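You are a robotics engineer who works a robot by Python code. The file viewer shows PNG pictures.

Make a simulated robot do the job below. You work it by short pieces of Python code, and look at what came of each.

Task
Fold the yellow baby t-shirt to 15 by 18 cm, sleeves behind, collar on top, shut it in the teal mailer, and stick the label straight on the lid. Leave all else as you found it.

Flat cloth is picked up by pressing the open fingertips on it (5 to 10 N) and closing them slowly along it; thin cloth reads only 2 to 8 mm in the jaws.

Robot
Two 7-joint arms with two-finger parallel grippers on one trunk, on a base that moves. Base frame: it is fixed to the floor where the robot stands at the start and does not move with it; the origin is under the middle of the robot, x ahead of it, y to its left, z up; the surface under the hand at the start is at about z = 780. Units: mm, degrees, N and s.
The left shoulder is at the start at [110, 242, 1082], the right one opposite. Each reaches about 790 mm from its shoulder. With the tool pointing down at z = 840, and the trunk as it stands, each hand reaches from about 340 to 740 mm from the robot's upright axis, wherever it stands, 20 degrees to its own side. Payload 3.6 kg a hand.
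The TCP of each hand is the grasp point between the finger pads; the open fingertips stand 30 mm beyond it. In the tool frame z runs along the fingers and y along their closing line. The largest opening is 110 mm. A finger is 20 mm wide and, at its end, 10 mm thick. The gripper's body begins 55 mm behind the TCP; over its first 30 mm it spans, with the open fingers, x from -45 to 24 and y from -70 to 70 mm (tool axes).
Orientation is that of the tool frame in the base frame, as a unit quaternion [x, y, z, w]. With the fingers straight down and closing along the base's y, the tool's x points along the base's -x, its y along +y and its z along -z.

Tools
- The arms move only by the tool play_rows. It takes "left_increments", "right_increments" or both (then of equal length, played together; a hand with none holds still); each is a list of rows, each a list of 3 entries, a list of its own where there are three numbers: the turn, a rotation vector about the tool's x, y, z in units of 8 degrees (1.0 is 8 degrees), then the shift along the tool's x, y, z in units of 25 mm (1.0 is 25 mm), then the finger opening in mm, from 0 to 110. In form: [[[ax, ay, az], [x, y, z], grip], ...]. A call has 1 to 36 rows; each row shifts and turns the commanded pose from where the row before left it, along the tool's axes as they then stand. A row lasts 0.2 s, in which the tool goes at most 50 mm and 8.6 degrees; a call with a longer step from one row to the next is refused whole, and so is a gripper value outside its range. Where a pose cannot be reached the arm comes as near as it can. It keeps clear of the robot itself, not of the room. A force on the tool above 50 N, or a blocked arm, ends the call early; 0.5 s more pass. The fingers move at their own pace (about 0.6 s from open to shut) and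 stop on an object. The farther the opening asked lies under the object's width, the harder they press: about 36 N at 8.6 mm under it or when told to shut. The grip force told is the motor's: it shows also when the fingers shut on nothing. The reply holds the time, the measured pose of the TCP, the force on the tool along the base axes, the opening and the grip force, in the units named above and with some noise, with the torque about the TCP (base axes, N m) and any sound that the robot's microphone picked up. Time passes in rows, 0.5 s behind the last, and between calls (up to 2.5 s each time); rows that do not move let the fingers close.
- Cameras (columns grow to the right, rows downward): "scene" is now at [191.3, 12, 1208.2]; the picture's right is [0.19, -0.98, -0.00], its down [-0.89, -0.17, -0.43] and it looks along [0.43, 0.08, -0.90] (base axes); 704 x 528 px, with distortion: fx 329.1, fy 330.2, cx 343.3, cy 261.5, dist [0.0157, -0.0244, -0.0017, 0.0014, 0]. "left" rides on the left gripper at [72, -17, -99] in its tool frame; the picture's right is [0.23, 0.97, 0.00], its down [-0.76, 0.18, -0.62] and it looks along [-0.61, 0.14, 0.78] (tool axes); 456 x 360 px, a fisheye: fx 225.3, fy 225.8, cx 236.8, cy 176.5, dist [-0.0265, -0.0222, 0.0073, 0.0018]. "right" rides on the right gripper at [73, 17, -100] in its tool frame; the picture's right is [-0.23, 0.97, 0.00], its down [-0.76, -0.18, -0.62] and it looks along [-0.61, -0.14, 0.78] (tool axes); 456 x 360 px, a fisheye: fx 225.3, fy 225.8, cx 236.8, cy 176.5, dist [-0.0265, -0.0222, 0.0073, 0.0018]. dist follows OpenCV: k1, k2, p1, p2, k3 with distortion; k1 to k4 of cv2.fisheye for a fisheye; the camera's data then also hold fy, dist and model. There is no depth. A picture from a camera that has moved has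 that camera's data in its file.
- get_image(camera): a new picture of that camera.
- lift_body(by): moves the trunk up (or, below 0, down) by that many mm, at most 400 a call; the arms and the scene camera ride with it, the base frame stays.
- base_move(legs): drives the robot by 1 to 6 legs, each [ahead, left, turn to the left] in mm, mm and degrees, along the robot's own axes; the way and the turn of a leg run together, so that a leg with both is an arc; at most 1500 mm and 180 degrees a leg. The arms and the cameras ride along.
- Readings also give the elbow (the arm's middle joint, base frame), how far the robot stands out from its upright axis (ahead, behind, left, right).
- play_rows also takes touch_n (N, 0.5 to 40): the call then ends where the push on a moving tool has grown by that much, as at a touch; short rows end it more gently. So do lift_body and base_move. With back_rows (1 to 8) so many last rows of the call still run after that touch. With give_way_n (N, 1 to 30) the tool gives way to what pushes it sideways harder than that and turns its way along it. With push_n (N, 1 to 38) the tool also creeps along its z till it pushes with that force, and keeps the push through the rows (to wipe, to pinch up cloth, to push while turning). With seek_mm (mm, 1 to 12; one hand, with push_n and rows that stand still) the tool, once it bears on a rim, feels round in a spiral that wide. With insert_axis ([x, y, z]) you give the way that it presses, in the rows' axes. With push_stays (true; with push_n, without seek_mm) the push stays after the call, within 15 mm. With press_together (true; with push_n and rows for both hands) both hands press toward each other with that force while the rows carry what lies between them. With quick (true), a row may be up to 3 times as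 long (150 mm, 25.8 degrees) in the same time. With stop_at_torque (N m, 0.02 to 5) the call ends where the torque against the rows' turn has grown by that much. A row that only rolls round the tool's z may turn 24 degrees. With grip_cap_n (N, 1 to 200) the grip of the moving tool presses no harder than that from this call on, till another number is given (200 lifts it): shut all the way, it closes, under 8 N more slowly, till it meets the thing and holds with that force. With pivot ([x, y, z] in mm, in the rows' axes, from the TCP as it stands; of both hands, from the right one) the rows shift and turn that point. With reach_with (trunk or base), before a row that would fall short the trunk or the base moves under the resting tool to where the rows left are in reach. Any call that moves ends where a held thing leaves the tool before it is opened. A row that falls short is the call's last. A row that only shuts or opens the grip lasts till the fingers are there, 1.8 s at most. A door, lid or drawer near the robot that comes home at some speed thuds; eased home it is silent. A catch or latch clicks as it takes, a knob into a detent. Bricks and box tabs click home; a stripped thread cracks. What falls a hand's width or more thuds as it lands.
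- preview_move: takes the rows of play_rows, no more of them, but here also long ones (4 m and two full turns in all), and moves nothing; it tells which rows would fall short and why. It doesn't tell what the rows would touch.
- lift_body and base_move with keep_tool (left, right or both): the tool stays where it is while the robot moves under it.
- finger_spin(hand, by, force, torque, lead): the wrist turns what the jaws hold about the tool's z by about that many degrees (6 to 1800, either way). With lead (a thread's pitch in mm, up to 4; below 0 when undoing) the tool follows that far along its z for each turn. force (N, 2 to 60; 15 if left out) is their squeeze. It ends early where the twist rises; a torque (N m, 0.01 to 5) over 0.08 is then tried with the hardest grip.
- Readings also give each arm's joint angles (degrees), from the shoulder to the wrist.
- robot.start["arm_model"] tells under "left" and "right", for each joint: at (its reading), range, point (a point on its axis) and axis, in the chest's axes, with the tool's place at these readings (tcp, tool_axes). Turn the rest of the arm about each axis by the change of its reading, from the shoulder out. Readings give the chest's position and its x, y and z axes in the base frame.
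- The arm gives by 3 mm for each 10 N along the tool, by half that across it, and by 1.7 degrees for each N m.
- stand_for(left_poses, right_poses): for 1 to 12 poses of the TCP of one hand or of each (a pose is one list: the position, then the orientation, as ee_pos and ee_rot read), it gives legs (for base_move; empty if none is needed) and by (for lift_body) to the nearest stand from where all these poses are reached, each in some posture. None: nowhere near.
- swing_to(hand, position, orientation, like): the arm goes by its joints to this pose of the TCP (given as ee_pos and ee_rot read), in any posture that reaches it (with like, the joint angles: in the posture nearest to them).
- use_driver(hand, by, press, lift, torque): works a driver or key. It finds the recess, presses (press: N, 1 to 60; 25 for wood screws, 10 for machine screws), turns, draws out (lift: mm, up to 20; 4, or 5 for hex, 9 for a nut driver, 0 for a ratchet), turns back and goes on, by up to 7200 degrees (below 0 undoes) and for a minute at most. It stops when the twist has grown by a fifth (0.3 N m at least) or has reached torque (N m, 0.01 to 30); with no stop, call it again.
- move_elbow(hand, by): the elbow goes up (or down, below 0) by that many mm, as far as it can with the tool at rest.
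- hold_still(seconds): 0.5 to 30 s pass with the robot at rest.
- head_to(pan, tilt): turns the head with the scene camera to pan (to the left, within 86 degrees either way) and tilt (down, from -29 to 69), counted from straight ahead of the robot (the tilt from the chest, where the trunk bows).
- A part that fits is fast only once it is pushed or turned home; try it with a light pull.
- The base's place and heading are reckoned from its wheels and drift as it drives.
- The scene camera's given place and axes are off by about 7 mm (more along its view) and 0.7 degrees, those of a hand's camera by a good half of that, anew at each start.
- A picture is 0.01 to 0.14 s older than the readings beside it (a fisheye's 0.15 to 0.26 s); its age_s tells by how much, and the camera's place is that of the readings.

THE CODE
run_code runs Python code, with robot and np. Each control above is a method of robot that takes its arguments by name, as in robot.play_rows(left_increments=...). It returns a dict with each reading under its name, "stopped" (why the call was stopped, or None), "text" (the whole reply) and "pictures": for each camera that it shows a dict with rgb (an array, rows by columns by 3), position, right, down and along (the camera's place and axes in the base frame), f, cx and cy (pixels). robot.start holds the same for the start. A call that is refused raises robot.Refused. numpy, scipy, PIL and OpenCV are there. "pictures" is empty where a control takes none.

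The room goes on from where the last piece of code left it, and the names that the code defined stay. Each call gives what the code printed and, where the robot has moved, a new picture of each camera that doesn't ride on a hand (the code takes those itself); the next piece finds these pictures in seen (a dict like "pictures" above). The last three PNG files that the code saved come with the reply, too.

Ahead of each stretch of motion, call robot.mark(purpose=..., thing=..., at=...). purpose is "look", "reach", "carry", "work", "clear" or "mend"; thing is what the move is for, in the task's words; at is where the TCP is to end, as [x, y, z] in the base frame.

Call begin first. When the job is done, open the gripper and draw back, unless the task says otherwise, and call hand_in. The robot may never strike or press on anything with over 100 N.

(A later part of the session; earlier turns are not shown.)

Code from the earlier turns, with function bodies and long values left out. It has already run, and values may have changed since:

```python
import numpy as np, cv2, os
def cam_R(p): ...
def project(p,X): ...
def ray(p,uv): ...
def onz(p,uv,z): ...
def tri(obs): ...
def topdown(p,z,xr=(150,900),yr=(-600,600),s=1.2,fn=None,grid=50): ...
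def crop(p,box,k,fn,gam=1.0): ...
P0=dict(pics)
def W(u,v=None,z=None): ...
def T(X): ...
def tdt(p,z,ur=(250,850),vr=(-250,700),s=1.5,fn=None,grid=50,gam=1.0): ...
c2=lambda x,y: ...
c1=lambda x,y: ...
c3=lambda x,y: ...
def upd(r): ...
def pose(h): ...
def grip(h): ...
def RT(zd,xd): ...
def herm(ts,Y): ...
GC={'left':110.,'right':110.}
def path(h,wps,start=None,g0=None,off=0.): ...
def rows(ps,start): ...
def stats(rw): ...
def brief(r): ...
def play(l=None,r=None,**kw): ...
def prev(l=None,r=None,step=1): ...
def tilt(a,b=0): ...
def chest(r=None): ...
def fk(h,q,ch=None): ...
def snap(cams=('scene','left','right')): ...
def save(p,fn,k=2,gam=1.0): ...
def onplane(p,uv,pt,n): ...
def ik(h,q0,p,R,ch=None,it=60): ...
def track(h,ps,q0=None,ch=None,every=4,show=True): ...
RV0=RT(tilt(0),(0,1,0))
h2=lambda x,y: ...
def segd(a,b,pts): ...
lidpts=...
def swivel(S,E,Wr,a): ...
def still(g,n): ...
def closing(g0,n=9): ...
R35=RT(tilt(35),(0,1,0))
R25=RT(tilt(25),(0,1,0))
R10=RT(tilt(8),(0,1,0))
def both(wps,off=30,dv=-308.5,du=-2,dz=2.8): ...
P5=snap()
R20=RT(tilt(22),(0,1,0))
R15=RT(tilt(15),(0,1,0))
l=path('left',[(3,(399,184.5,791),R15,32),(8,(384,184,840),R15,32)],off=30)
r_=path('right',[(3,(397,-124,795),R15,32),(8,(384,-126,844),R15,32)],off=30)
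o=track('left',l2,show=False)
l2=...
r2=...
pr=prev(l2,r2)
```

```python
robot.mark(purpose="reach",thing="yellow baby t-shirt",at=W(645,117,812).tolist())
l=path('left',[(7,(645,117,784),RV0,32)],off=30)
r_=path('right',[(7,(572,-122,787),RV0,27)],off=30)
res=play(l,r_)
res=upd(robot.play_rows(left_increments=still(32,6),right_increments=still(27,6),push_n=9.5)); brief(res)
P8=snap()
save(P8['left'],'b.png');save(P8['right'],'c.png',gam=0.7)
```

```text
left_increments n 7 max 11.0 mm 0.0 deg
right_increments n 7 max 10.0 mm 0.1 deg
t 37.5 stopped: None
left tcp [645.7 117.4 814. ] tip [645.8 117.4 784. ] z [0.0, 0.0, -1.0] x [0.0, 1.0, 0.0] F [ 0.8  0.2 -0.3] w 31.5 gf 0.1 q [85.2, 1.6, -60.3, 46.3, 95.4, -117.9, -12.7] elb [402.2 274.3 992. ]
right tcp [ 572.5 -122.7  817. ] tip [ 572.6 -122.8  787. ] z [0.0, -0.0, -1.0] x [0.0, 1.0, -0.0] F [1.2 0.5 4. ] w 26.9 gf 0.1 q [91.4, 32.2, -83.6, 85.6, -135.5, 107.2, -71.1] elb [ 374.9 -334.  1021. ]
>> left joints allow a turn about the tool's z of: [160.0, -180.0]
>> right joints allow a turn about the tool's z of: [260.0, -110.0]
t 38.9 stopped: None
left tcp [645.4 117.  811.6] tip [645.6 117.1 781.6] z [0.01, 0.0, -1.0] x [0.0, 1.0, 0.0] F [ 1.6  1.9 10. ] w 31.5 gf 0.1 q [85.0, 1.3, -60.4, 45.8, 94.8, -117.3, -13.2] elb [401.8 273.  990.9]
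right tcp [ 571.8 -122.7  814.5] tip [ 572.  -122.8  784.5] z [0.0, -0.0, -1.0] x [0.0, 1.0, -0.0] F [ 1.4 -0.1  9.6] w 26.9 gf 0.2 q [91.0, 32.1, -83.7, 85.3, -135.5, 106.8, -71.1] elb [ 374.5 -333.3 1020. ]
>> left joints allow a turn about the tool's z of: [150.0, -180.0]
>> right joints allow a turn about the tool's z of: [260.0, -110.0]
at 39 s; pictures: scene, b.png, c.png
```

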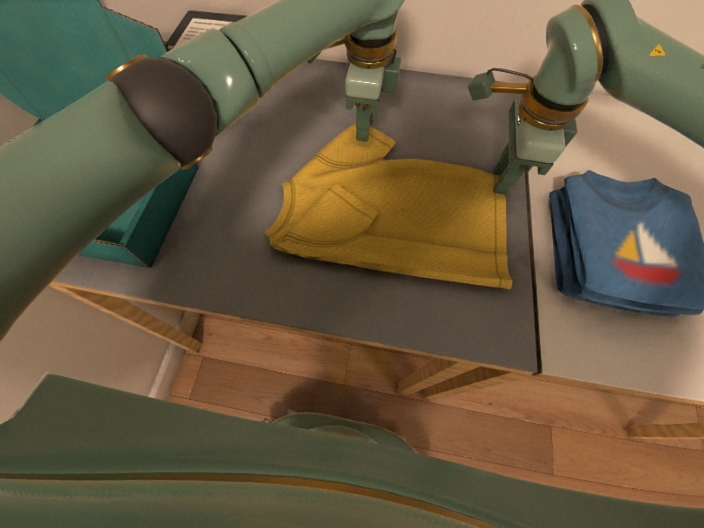

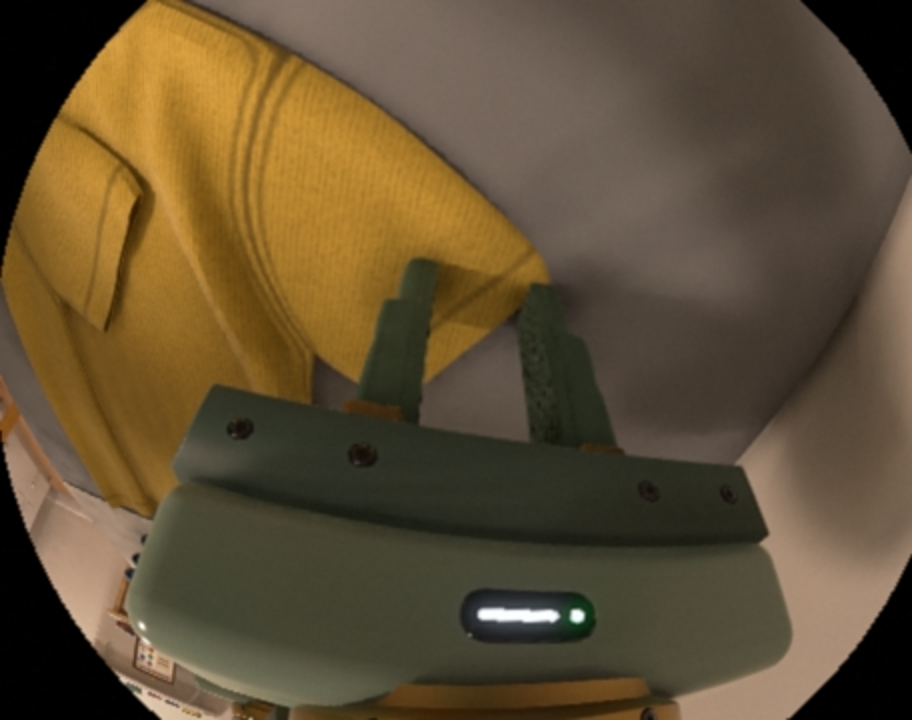

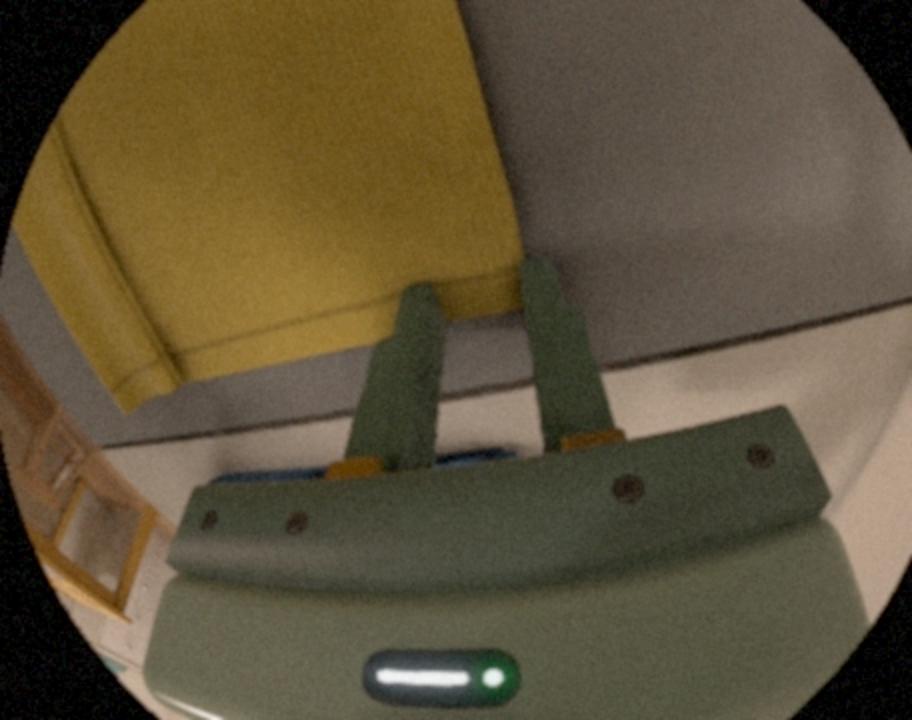

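```python
robot.mark(purpose="work",thing="yellow baby t-shirt",at=W(631,117,812).tolist())
def pinch(g0,sh,n=7,ax=1):
    out=[]
    for g in np.linspace(g0,0,n+1)[1:]:
        s=[0,0,0]; s[ax]=sh/n/25; out.append([[0,0,0],s,float(g)])
    return out+still(0,2)
res=upd(robot.play_rows(left_increments=pinch(32,-14),right_increments=pinch(27,-11),grip_cap_n=35)); GC.update(left=0.,right=0.); brief(res)
P9=snap()
save(P9['left'],'b.png');save(P9['right'],'c.png',gam=0.7)
```

```text
t 40.8 stopped: None
left tcp [632.2 116.6 812.1] tip [632.2 116.6 782.1] z [0.0, -0.0, -1.0] x [-0.0, 1.0, -0.0] F [ 2.2 -0.4  6.5] w 2.1 gf 35.6 q [83.2, 4.1, -60.7, 53.1, 97.2, -120.1, -7.8] elb [398.7 287.8 980.9]
right tcp [ 561.1 -122.6  814.5] tip [ 561.2 -122.7  784.5] z [0.0, -0.0, -1.0] x [0.0, 1.0, -0.0] F [2.8 1.  8.7] w 2.8 gf 35.5 q [90.7, 33.5, -83.7, 88.7, -135.8, 107.1, -69.3] elb [ 370.5 -339.6 1019.1]
>> left joints allow a turn about the tool's z of: [160.0, -180.0]
>> right joints allow a turn about the tool's z of: [260.0, -110.0]
at 41 s; pictures: scene, b.png, c.png
```

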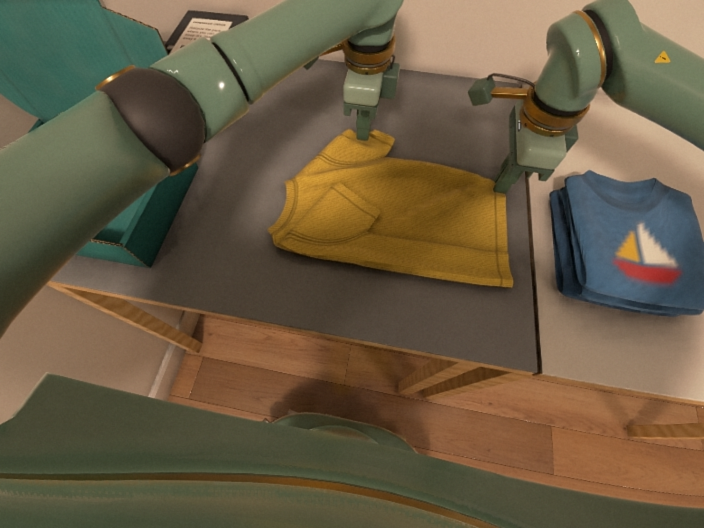

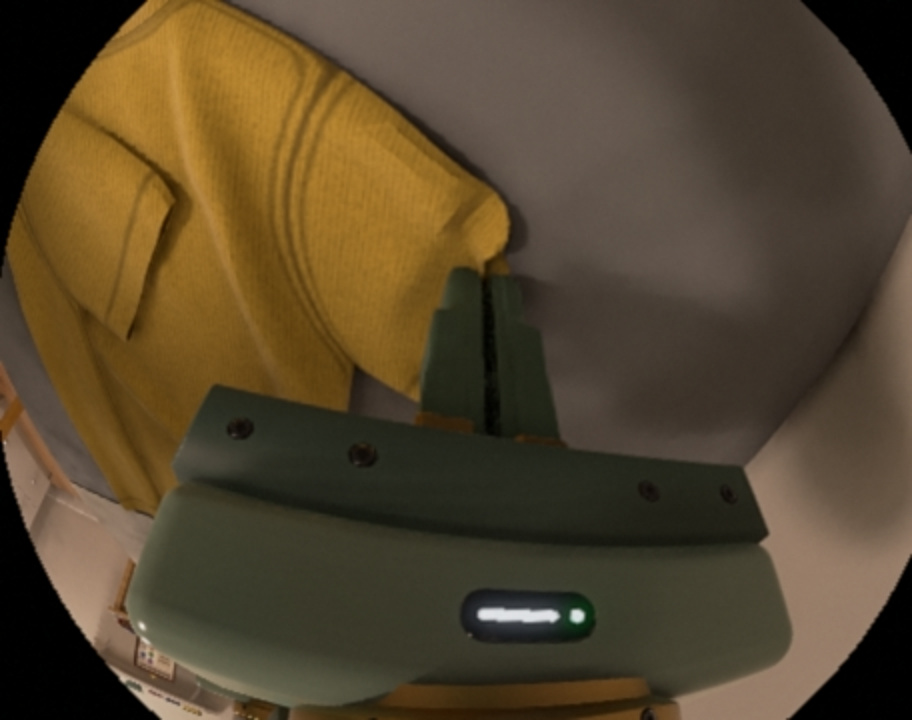

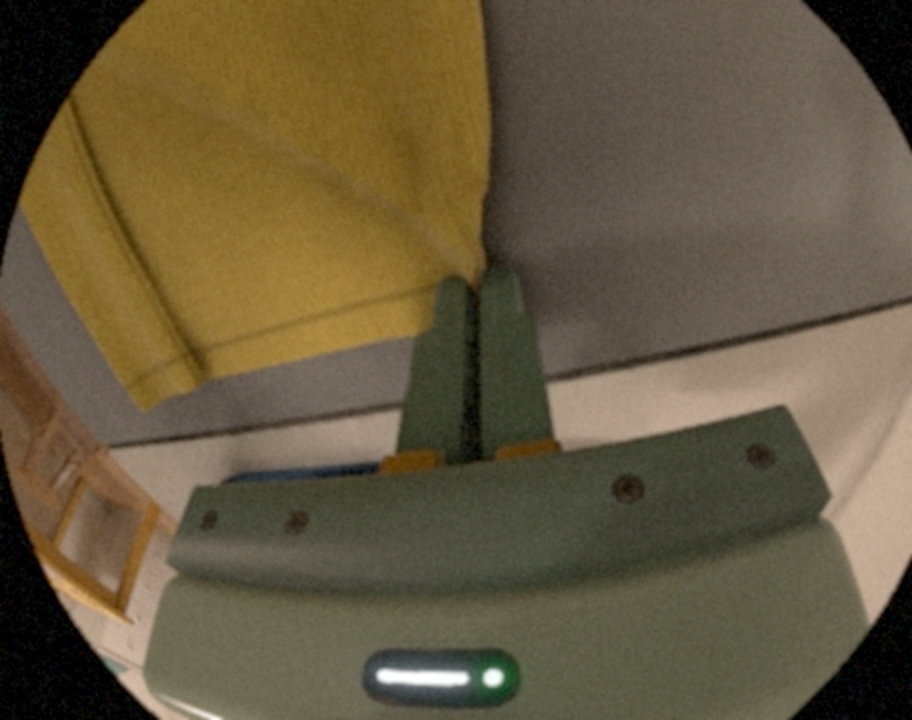

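```python
R12=RT(tilt(12),(0,1,0));R5=RT(tilt(4),(0,1,0))
l=path('left',[(5,(612,117,836),R5,0),(10,(542,118,866),R12,0),(15,(475,119,842),R20,0),(20,(440,119,800),R25,0)],off=30)
r_=path('right',[(5,(558,-122.5,806),R5,0),(10,(537,-122,826),R12,0),(15,(513,-122,818),R20,0),(20,(499,-122,800),R25,0)],off=30)
pr=prev(l,r_)
if 'every row' in pr['text']:
    robot.mark(purpose="work",thing="yellow baby t-shirt",at=W(427,119,827).tolist())
    res=play(l,r_)
    P10=snap()
    tdt(P10['scene'],786,(280,700),(-220,280),2,'a.png');save(P10['left'],'b.png');save(P10['right'],'c.png',gam=0.7)
```

```text
every row is in reach
left_increments n 20 max 18.2 mm 2.3 deg
right_increments n 20 max 7.5 mm 2.3 deg
t 45.3 stopped: None
left tcp [426.5 119.  822.8] tip [439.2 119.1 795.6] z [0.42, 0.0, -0.91] x [-0.0, 1.0, 0.0] F [ 1.1 -0.2 -0.1] w 2.1 gf 35.9 q [76.0, 26.2, -81.5, 129.1, 90.1, -132.4, 51.2] elb [361.9 403.  946. ]
right tcp [ 485.7 -122.3  824.3] tip [ 498.3 -122.2  797.1] z [0.42, 0.0, -0.91] x [-0.0, 1.0, 0.0] F [1.6 0.5 3.2] w 2.5 gf 36.1 q [88.1, 47.0, -89.2, 126.5, -161.3, 100.4, -39.5] elb [ 326.3 -400.9 1017.1]
>> left joints allow a turn about the tool's z of: [220.0, -120.0]
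>> right joints allow a turn about the tool's z of: [210.0, -180.0]
at 45 s; pictures: scene, a.png, b.png, c.png
```

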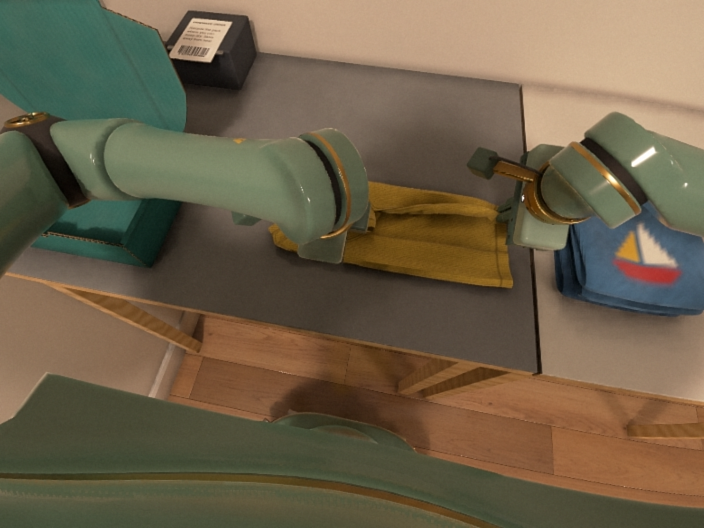

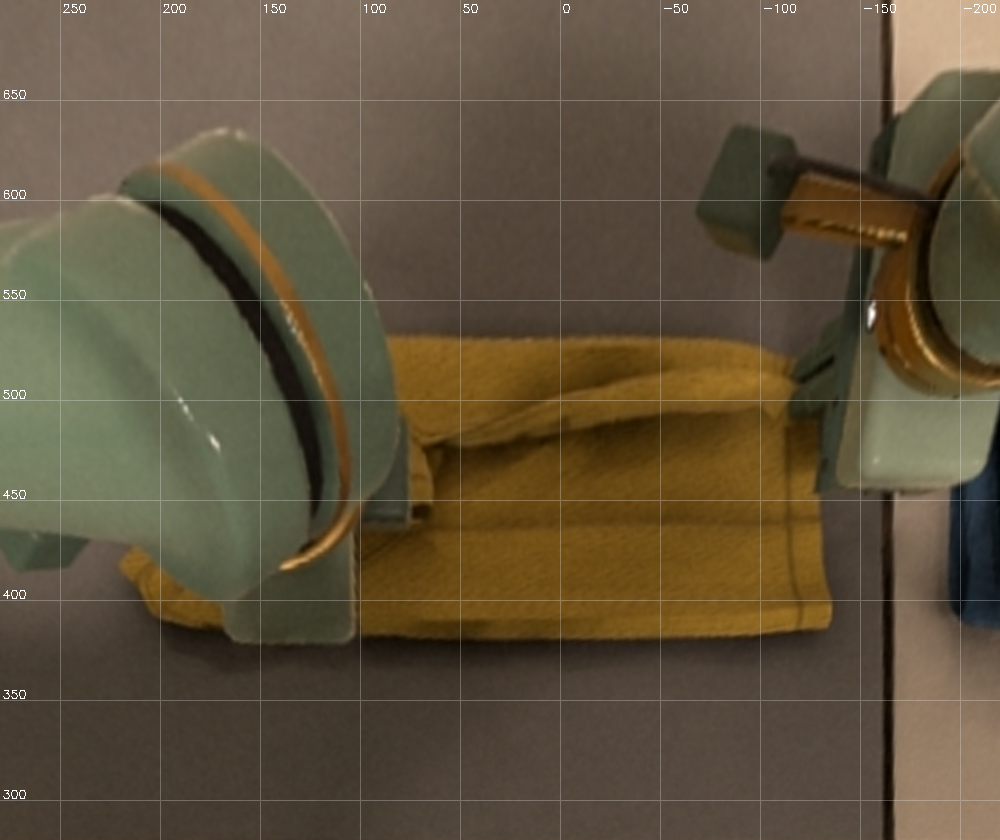

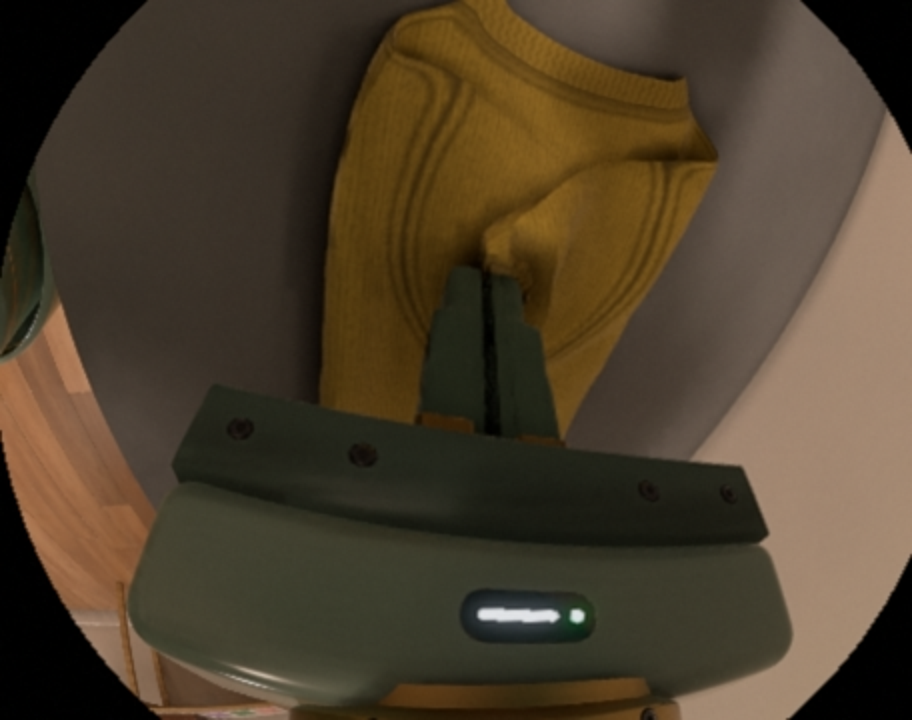

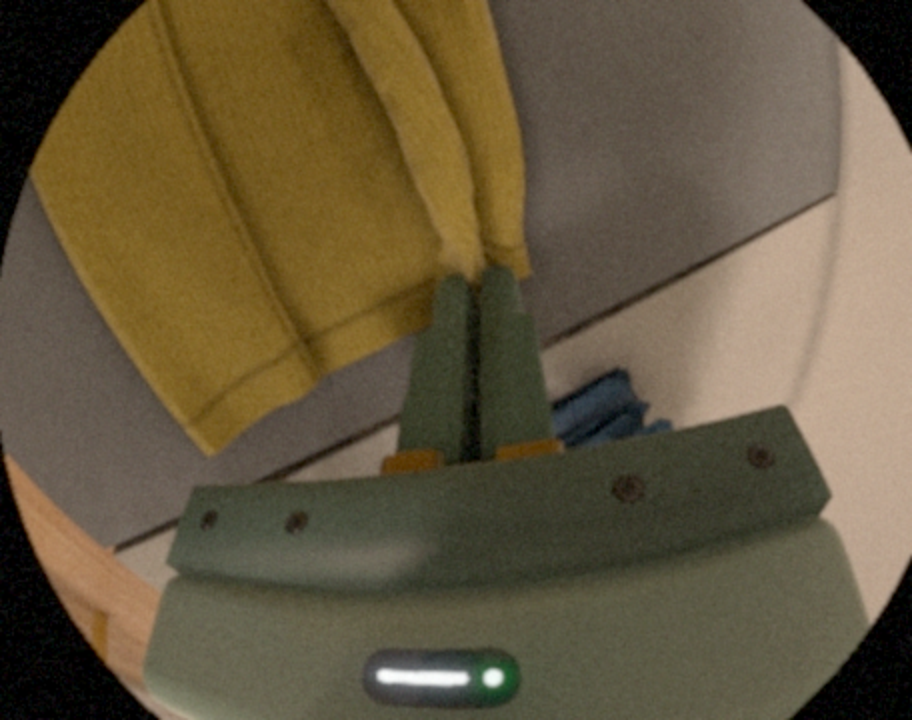

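```python
tdt(P10['left'],780,(330,600),(0,260),3.5,'b.png',gam=0.7);tdt(P10['right'],790,(330,600),(-180,60),3.5,'c.png',gam=0.7)
```

```text
at 45 s; pictures: b.png, c.png
```

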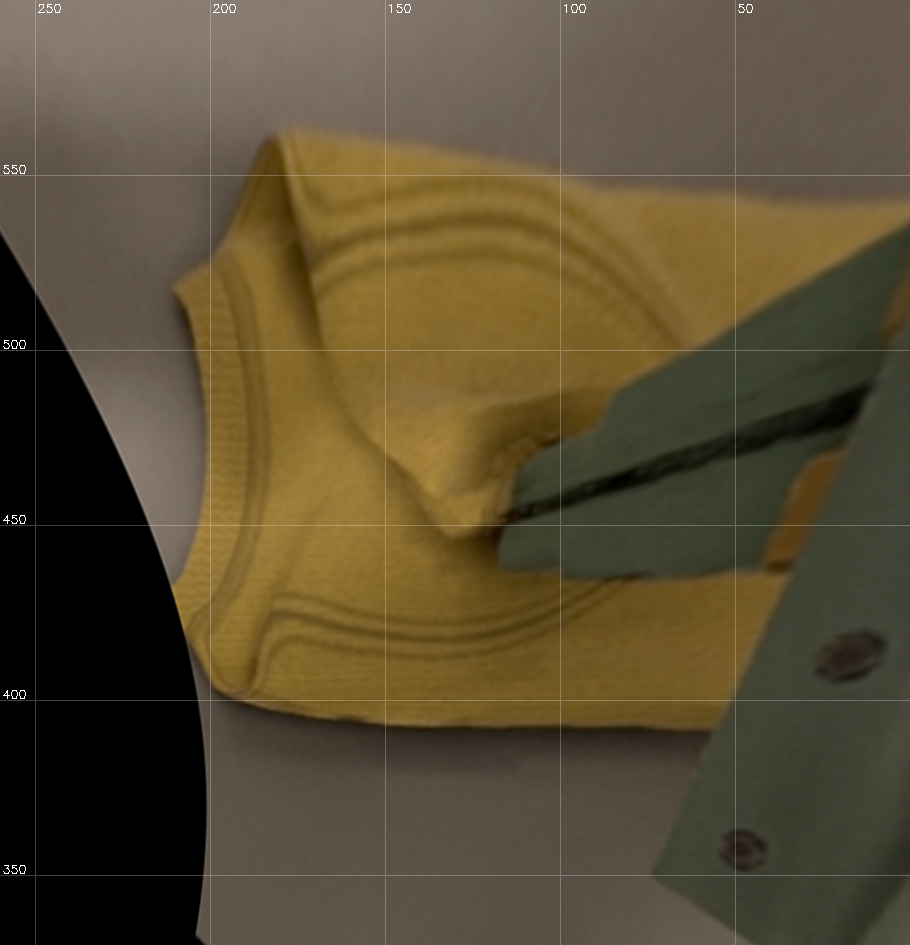

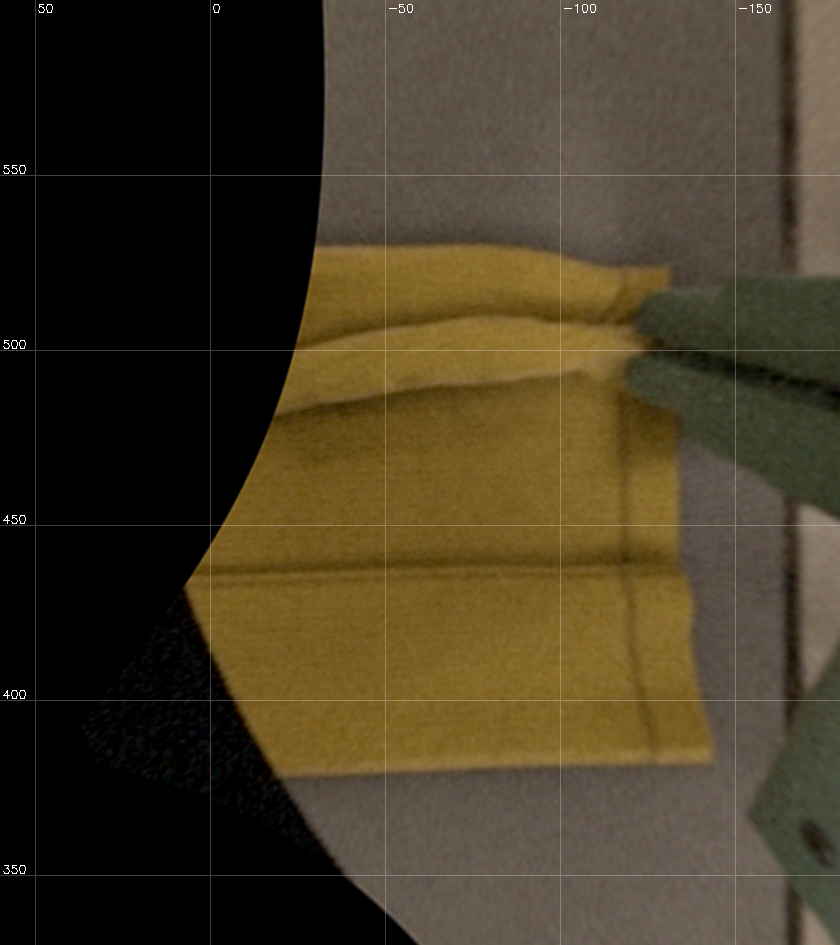

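```python
S5=P5['scene']
print('table corner',T(onz(P0['scene'],[(66,170)],780)))
print('baseboard floor',T(onz(P0['scene'],[h2(312,797),h2(440,620)],0)), T(onz(S5,[(160,398),(197,320)],0)))
print('back edge',T(onz(S5,[(260,53),(521,84)],780)))
# sphere model of an arm
def spheres(h,q,w=10,ch=None):
    p,R,pts,ax=fk(h,q,ch); out=[]
    for t in np.linspace(0,1,7): out.append((*(pts[1]+(pts[3]-pts[1])*t),56))
    for t in np.linspace(0.12,1,8): out.append((*(pts[3]+(pts[5]-pts[3])*t),45 if t<0.9 else 52))
    sy=-1 if h=='left' else 1
    loc=[(0,0,-160,42),(0,0,-125,35),(72,17*sy,-102,24),(50,10*sy,-120,12),(-28,0,-85,20)]
    loc+=[(0,y,z,26) for y in(-42,0,42) for z in(-78,-92)]
    loc+=[(0,s*(w/2+7),z,10) for s in(-1,1) for z in(20,0,-20,-40)]
    for x,y,z,r in loc: out.append((*(p+R@np.array([x,y,z])),r))
    return np.array(out)
def gap(a,b): return (np.linalg.norm(a[:,None,:3]-b[None,:,:3],axis=2)-a[:,None,3]-b[None,:,3]).min()
def gap_pts(a,pts): return (np.linalg.norm(a[:,None,:3]-pts[None],axis=2)-a[:,None,3]).min()
def check(l,r_,ql=None,qr=None,ch=None,obst=None,every=2):
    ol=track('left',l,ql,ch,show=False);orr=track('right',r_,qr,ch,show=False)
    obst=lidpts if obst is None else obst
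    for i in list(range(every-1,len(l)-1,every))+[len(l)-1]:
        a=spheres('left',ol[i][0],l[i][2],ch);b=spheres('right',orr[i][0],r_[i][2],ch)
        print(i+1,'err %.0f %.0f'%(ol[i][1],orr[i][1]),'arms %.0f'%gap(a,b),'obst %.0f %.0f'%(gap_pts(a,obst),gap_pts(b,obst)),'vmax %.0f'%(T(a[:,:3])[:,1]+a[:,3]).max(),'qL',np.round(ol[i][0]).astype(int).tolist(),'qR',np.round(orr[i][0]).astype(int).tolist())
    return ol[-1][0],orr[-1][0]
RLh=RT(tilt(-5,0),(1,0,0)); RRh=RT(tilt(12,0),(-1,0,0))
l=path('left',[(3,(430,113,798),R25,0),(6,(430,113,799),R25,26),(10,(398,112,806),R20,26),(14,(405,100,860),RT(tilt(8),(0.3,1,0)),30),(30,(508,-112,845),RLh,34)],off=30)
r_=path('right',[(3,(499,-122,799),R25,0),(6,(499,-122,800),R25,26),(10,(468,-122,803),R20,26),(14,(440,-124,850),RT(tilt(14),(-0.35,1,0)),30),(25,(400,-118,850),RRh,34),(30,(402,-116,845),RRh,34)],off=30)
ql,qr=check(l,r_); prev(l,r_)
```

```text
table corner [[280.5 659.5 780. ]]
baseboard floor [[-73.3 663.5   0. ]
 [281.  667.6   0. ]] [[134.4 687.9   0. ]
 [414.7 664.3   0. ]]
back edge [[ 821.8  356.7  780. ]
 [ 822.4 -168.1  780. ]]
2 err 0 0 arms 114 obst 94 362 vmax 455 qL [76, 25, -82, 130, 91, -133, 53] qR [88, 47, -89, 126, -161, 101, -40]
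4 err 0 0 arms 113 obst 93 362 vmax 453 qL [77, 25, -83, 130, 91, -134, 54] qR [88, 47, -89, 126, -161, 101, -40]
6 err 0 0 arms 113 obst 93 362 vmax 453 qL [77, 25, -83, 130, 92, -134, 54] qR [88, 47, -89, 126, -161, 101, -40]
8 err 0 0 arms 116 obst 89 364 vmax 451 qL [78, 25, -84, 132, 95, -135, 59] qR [89, 47, -89, 128, -161, 102, -39]
10 err 0 0 arms 113 obst 84 366 vmax 448 qL [81, 24, -85, 134, 99, -136, 63] qR [89, 48, -89, 131, -160, 104, -39]
12 err 0 0 arms 96 obst 73 369 vmax 445 qL [85, 24, -80, 130, 112, -134, 54] qR [94, 48, -88, 133, -151, 107, -47]
14 err 0 0 arms 81 obst 65 375 vmax 436 qL [89, 22, -76, 124, 124, -135, 41] qR [99, 49, -88, 133, -143, 109, -60]
16 err 0 0 arms 71 obst 63 386 vmax 420 qL [87, 18, -74, 119, 126, -137, 31] qR [101, 49, -90, 134, -140, 107, -71]
18 err 0 0 arms 68 obst 61 404 vmax 390 qL [85, 13, -71, 112, 126, -140, 18] qR [104, 49, -93, 136, -138, 105, -85]
20 err 0 0 arms 46 obst 68 404 vmax 351 qL [82, 6, -68, 101, 126, -145, 4] qR [106, 49, -96, 137, -137, 103, -99]
22 err 0 0 arms 27 obst 94 403 vmax 348 qL [80, -3, -64, 89, 124, -150, -10] qR [109, 49, -99, 139, -136, 102, -110]
24 err 0 0 arms 34 obst 137 404 vmax 348 qL [78, -13, -57, 75, 119, -154, -26] qR [110, 48, -100, 139, -135, 101, -118]
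26 err 0 0 arms 37 obst 159 404 vmax 348 qL [84, -19, -60, 59, 111, -140, -50] qR [110, 48, -100, 139, -135, 101, -118]
28 err 0 0 arms 42 obst 182 402 vmax 348 qL [93, -23, -71, 45, 114, -125, -69] qR [110, 48, -101, 139, -136, 100, -118]
30 err 15 0 arms 53 obst 194 402 vmax 348 qL [106, -23, -99, 41, 135, -104, -82] qR [110, 47, -101, 139, -136, 100, -118]
every row is in reach
at 45 s; pictures: scene
```

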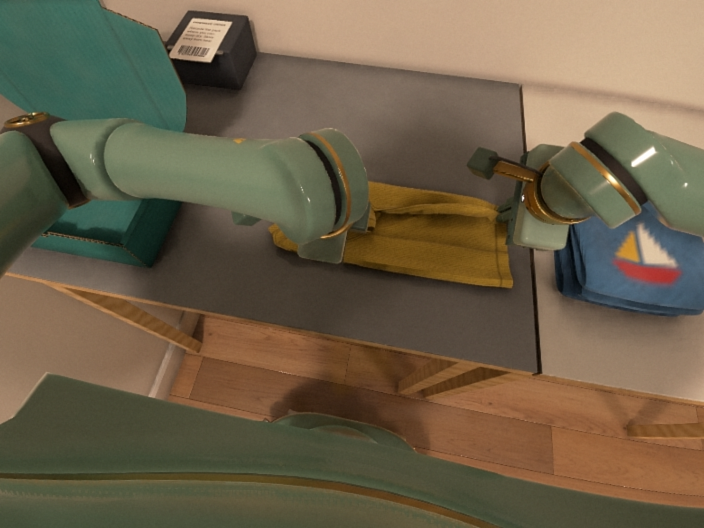

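```python
RLh=RT(tilt(2,0),(1,0,0)); RRh=RT(tilt(14,0),(-1,0,0))
wl=[(3,(430,113,798),R25,0),(6,(430,113,799),R25,26),(10,(398,112,806),R20,26),(14,(405,100,860),RT(tilt(8),(0.3,1,0)),30),(30,(506,-108,835),RLh,34)]
wr=[(3,(499,-122,799),R25,0),(6,(499,-122,800),R25,26),(10,(468,-122,803),R20,26),(14,(440,-124,850),RT(tilt(14),(-0.35,1,0)),30),(25,(400,-118,845),RRh,34),(30,(402,-114,835),RRh,34)]
l=path('left',wl,off=30); r_=path('right',wr,off=30)
l3=path('left',[(4,(506,-115,782),RLh,34),(10,(506,-60,890),RLh,0),(14,(506,45,920),RLh,0),(18,(506,140,880),RLh,0),(24,(506,184,802),RLh,0)],start=l[-1][:2],g0=34,off=30)
r3=path('right',[(4,(402,-115,785),RRh,34),(10,(402,-60,890),RRh,0),(14,(402,45,920),RRh,0),(18,(402,140,880),RRh,0),(24,(402,184,802),RRh,0)],start=r_[-1][:2],g0=34,off=30)
ql,qr=check(l+l3,r_+r3,every=4); prev(l+l3,r_+r3,2)
```

```text
4 err 0 0 arms 113 obst 93 362 vmax 453 qL [77, 25, -83, 130, 91, -134, 54] qR [88, 47, -89, 126, -161, 101, -40]
8 err 0 0 arms 116 obst 89 364 vmax 451 qL [78, 25, -84, 132, 95, -135, 59] qR [89, 47, -89, 128, -161, 102, -39]
12 err 0 0 arms 97 obst 74 369 vmax 446 qL [85, 24, -80, 130, 112, -134, 54] qR [94, 48, -88, 132, -151, 107, -47]
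16 err 0 0 arms 70 obst 62 386 vmax 418 qL [87, 18, -75, 120, 125, -137, 32] qR [101, 49, -90, 135, -141, 107, -70]
20 err 0 0 arms 42 obst 68 404 vmax 351 qL [82, 6, -70, 104, 124, -145, 6] qR [106, 49, -97, 138, -139, 103, -97]
24 err 0 0 arms 26 obst 136 406 vmax 348 qL [76, -12, -59, 80, 114, -154, -24] qR [110, 48, -101, 141, -138, 100, -116]
28 err 0 0 arms 31 obst 179 402 vmax 348 qL [82, -22, -60, 57, 98, -136, -60] qR [109, 47, -102, 140, -140, 100, -116]
32 err 0 0 arms 33 obst 183 401 vmax 348 qL [85, -23, -70, 50, 98, -121, -71] qR [105, 46, -105, 139, -145, 97, -114]
36 err 0 0 arms 33 obst 169 394 vmax 348 qL [90, -20, -79, 52, 105, -114, -72] qR [105, 45, -105, 138, -145, 98, -113]
40 err 0 0 arms 33 obst 122 350 vmax 348 qL [99, -10, -76, 68, 121, -126, -60] qR [114, 35, -95, 136, -131, 106, -113]
44 err 0 0 arms 33 obst 68 257 vmax 370 qL [102, 9, -76, 89, 131, -129, -55] qR [116, 14, -90, 121, -128, 110, -108]
48 err 0 0 arms 33 obst 62 178 vmax 458 qL [94, 26, -74, 102, 127, -129, -60] qR [112, -4, -94, 105, -132, 107, -106]
52 err 0 0 arms 33 obst 43 152 vmax 486 qL [83, 31, -71, 104, 116, -126, -68] qR [104, -11, -99, 95, -136, 102, -104]
54 err 0 0 arms 33 obst 42 148 vmax 490 qL [80, 32, -70, 104, 113, -125, -70] qR [103, -13, -101, 93, -137, 101, -103]
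every row is in reach
at 45 s; pictures: scene
```

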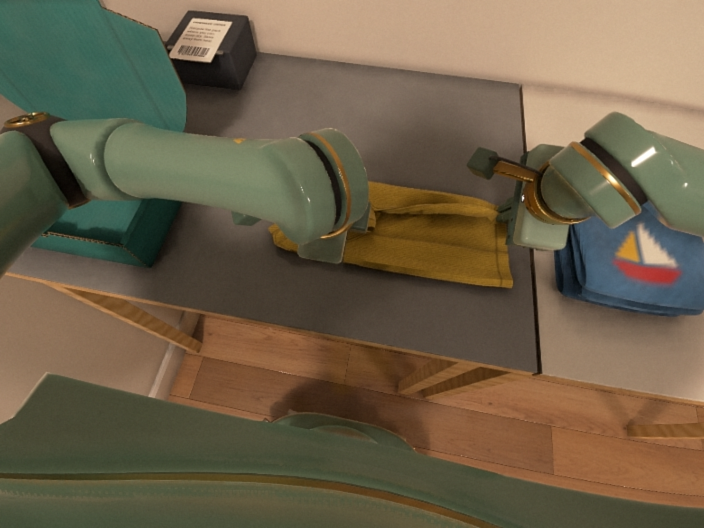

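```python
robot.mark(purpose="clear",thing="yellow baby t-shirt",at=W(400,100,890).tolist())
res=play(path('left',wl[:4],off=30),path('right',wr[:4],off=30),grip_cap_n=200)
P11=snap()
tdt(P11['scene'],786,(280,700),(-220,280),2,'a.png');save(P11['left'],'b.png',gam=0.8);save(P11['right'],'c.png',gam=0.7)
```

```text
left_increments n 14 max 20.1 mm 7.4 deg
right_increments n 14 max 18.3 mm 7.0 deg
t 59.0 stopped: None
left tcp [400.3 100.6 890.7] tip [404.3 100.4 861. ] z [0.14, -0.01, -0.99] x [0.28, 0.96, 0.03] F [ 0.9 -0.1 -0.7] w 30.1 gf 0.0 q [89.0, 21.9, -75.5, 124.6, 124.6, -134.4, 41.0] elb [ 393.2  381.7 1007.9]
right tcp [ 432.7 -124.7  878.9] tip [ 440.  -124.7  849.8] z [0.24, 0.0, -0.97] x [-0.32, 0.95, -0.08] F [1.3 0.6 2.5] w 29.9 gf 0.0 q [99.3, 49.0, -88.2, 133.2, -142.8, 108.5, -59.7] elb [ 328.  -408.7 1062. ]
>> left joints allow a turn about the tool's z of: [230.0, -150.0]
>> right joints allow a turn about the tool's z of: [250.0, -140.0]
at 59 s; pictures: scene, a.png, b.png, c.png
```

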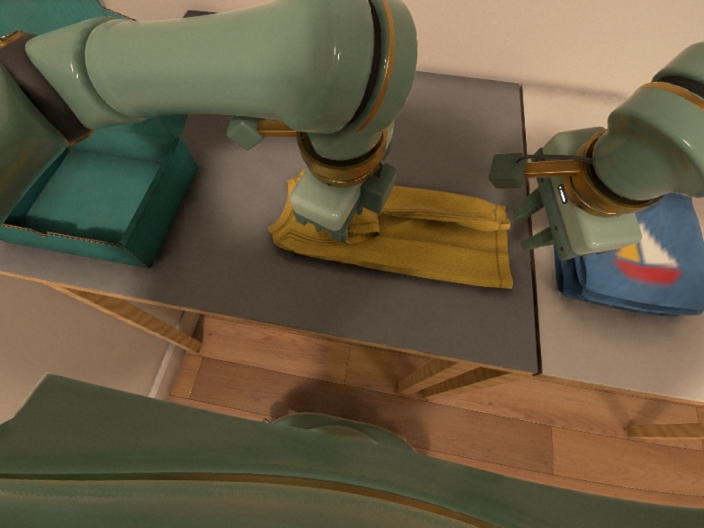

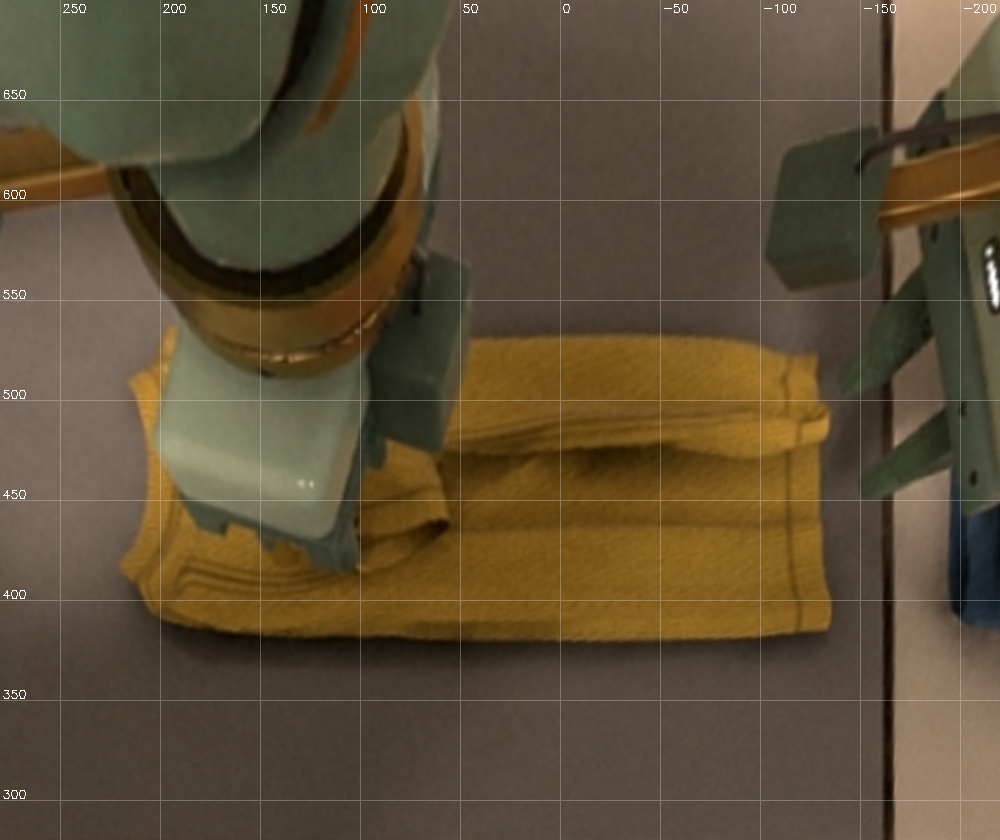

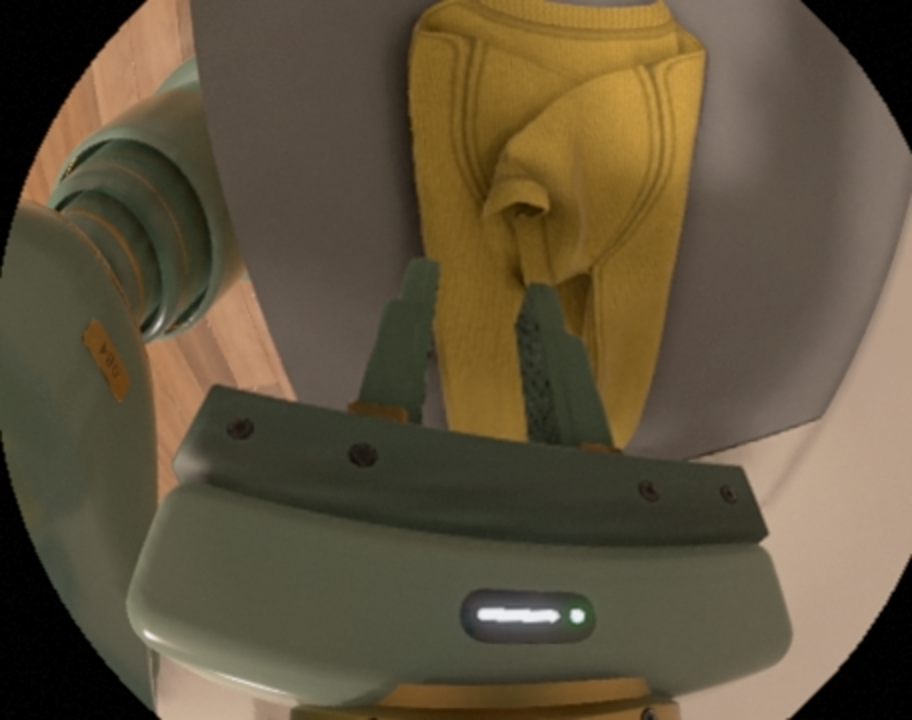

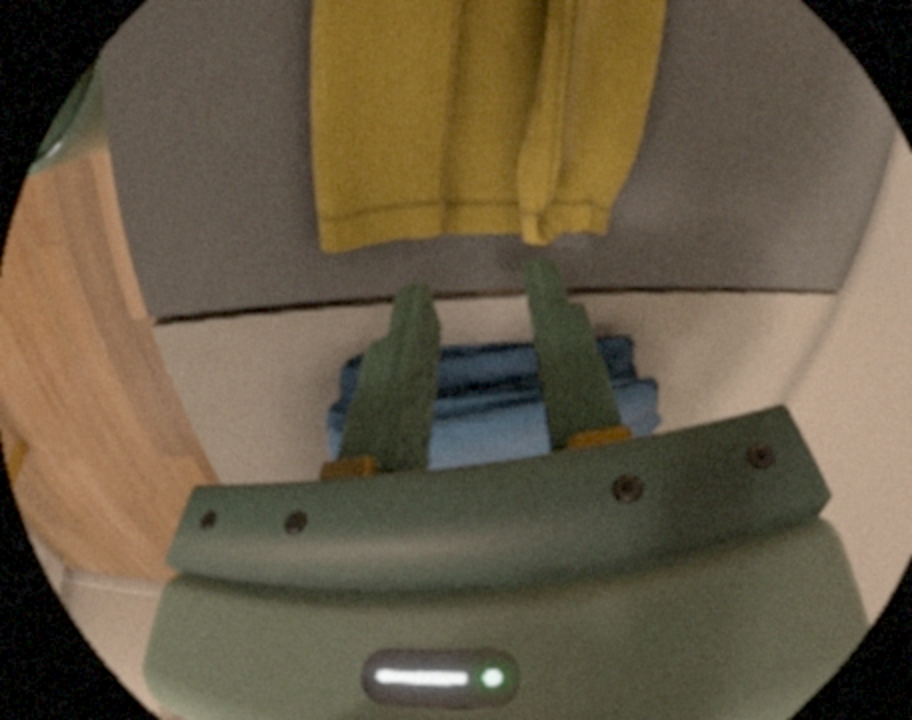

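```python
l=path('left',[(17,(505,-108,830),RLh,34)],off=30)
r_=path('right',[(12,(400,-118,840),RRh,34),(17,(402,-114,830),RRh,34)],off=30)
ql,qr=check(l,r_,every=3); pr=prev(l,r_)
if 'every row' in pr['text']:
    robot.mark(purpose="reach",thing="yellow baby t-shirt",at=W(505,-115,812).tolist())
    res=play(l,r_)
    P12=snap()
    tdt(P12['scene'],786,(280,700),(-220,280),2,'a.png');tdt(P12['left'],778,(350,580),(-180,60),3.5,'b.png',gam=0.7);tdt(P12['right'],788,(350,580),(-180,60),3.5,'c.png',gam=0.7)
```

```text
3 err 0 0 arms 68 obst 63 384 vmax 420 qL [87, 19, -74, 120, 124, -136, 34] qR [101, 49, -90, 134, -142, 107, -69]
6 err 0 0 arms 60 obst 62 405 vmax 375 qL [84, 10, -71, 110, 122, -141, 18] qR [105, 49, -95, 137, -140, 104, -88]
9 err 0 0 arms 20 obst 92 404 vmax 347 qL [79, -2, -66, 94, 118, -147, -5] qR [108, 48, -100, 140, -139, 101, -107]
12 err 0 0 arms 31 obst 156 405 vmax 347 qL [74, -16, -57, 75, 107, -152, -32] qR [110, 48, -102, 141, -139, 100, -116]
15 err 0 0 arms 30 obst 173 402 vmax 347 qL [83, -21, -63, 58, 100, -132, -60] qR [109, 47, -103, 140, -140, 99, -115]
17 err 0 0 arms 32 obst 181 401 vmax 347 qL [85, -23, -65, 53, 99, -128, -67] qR [108, 47, -103, 140, -141, 99, -115]
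every row is in reach
left_increments n 17 max 20.7 mm 6.5 deg
right_increments n 17 max 5.1 mm 8.8 deg
Traceback (most recent call last):
  File "code31", line 7, in <module>
    res=play(l,r_)
  File "code5", line 61, in play
    res=upd(robot.play_rows(**a,**kw))
            ~~~~~~~~~~~~~~~^^^^^^^^^^
Refused: row 6 steps farther than a row can; nothing moved
at 59 s; pictures: scene
```

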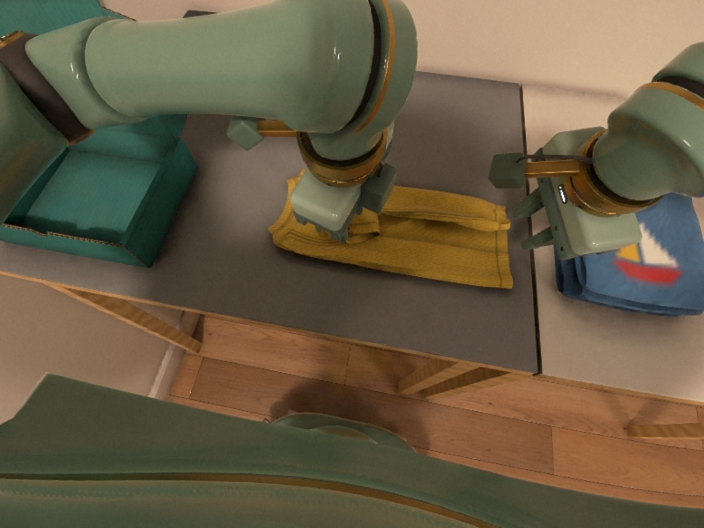

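```python
l=path('left',[(19,(505,-108,830),RLh,34)],off=30)
r_=path('right',[(14,(400,-118,840),RRh,34),(19,(402,-114,830),RRh,34)],off=30)
pr=prev(l,r_)
if 'every row' in pr['text']:
    robot.mark(purpose="reach",thing="yellow baby t-shirt",at=W(505,-115,812).tolist())
    res=play(l,r_)
    P12=snap()
    tdt(P12['scene'],786,(280,700),(-220,280),2,'a.png');tdt(P12['left'],778,(350,580),(-180,60),3.5,'b.png',gam=0.7);tdt(P12['right'],788,(350,580),(-180,60),3.5,'c.png',gam=0.7)
```

```text
every row is in reach
left_increments n 19 max 18.5 mm 5.8 deg
right_increments n 19 max 4.4 mm 7.6 deg
t 63.4 stopped: None
left tcp [ 505.5 -107.6  859. ] tip [ 506.5 -107.5  829. ] z [0.04, 0.01, -1.0] x [1.0, -0.0, 0.04] F [ 0.8  0.3 -0.6] w 34.3 gf 0.1 q [85.2, -22.8, -65.4, 52.8, 99.1, -128.0, -67.1] elb [ 367.8  145.9 1001.9]
right tcp [ 395.1 -113.4  858.9] tip [ 402.4 -113.4  829.8] z [0.24, -0.0, -0.97] x [-0.97, 0.01, -0.24] F [ 0.   0.6 -0.4] w 33.8 gf 0.0 q [108.7, 46.3, -103.8, 139.9, -140.8, 98.6, -114.0] elb [ 337.  -398.2 1093. ]
>> left joints allow a turn about the tool's z of: [100.0, -250.0]
>> right joints allow a turn about the tool's z of: [310.0, -90.0]
at 63 s; pictures: scene, a.png, b.png, c.png
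```

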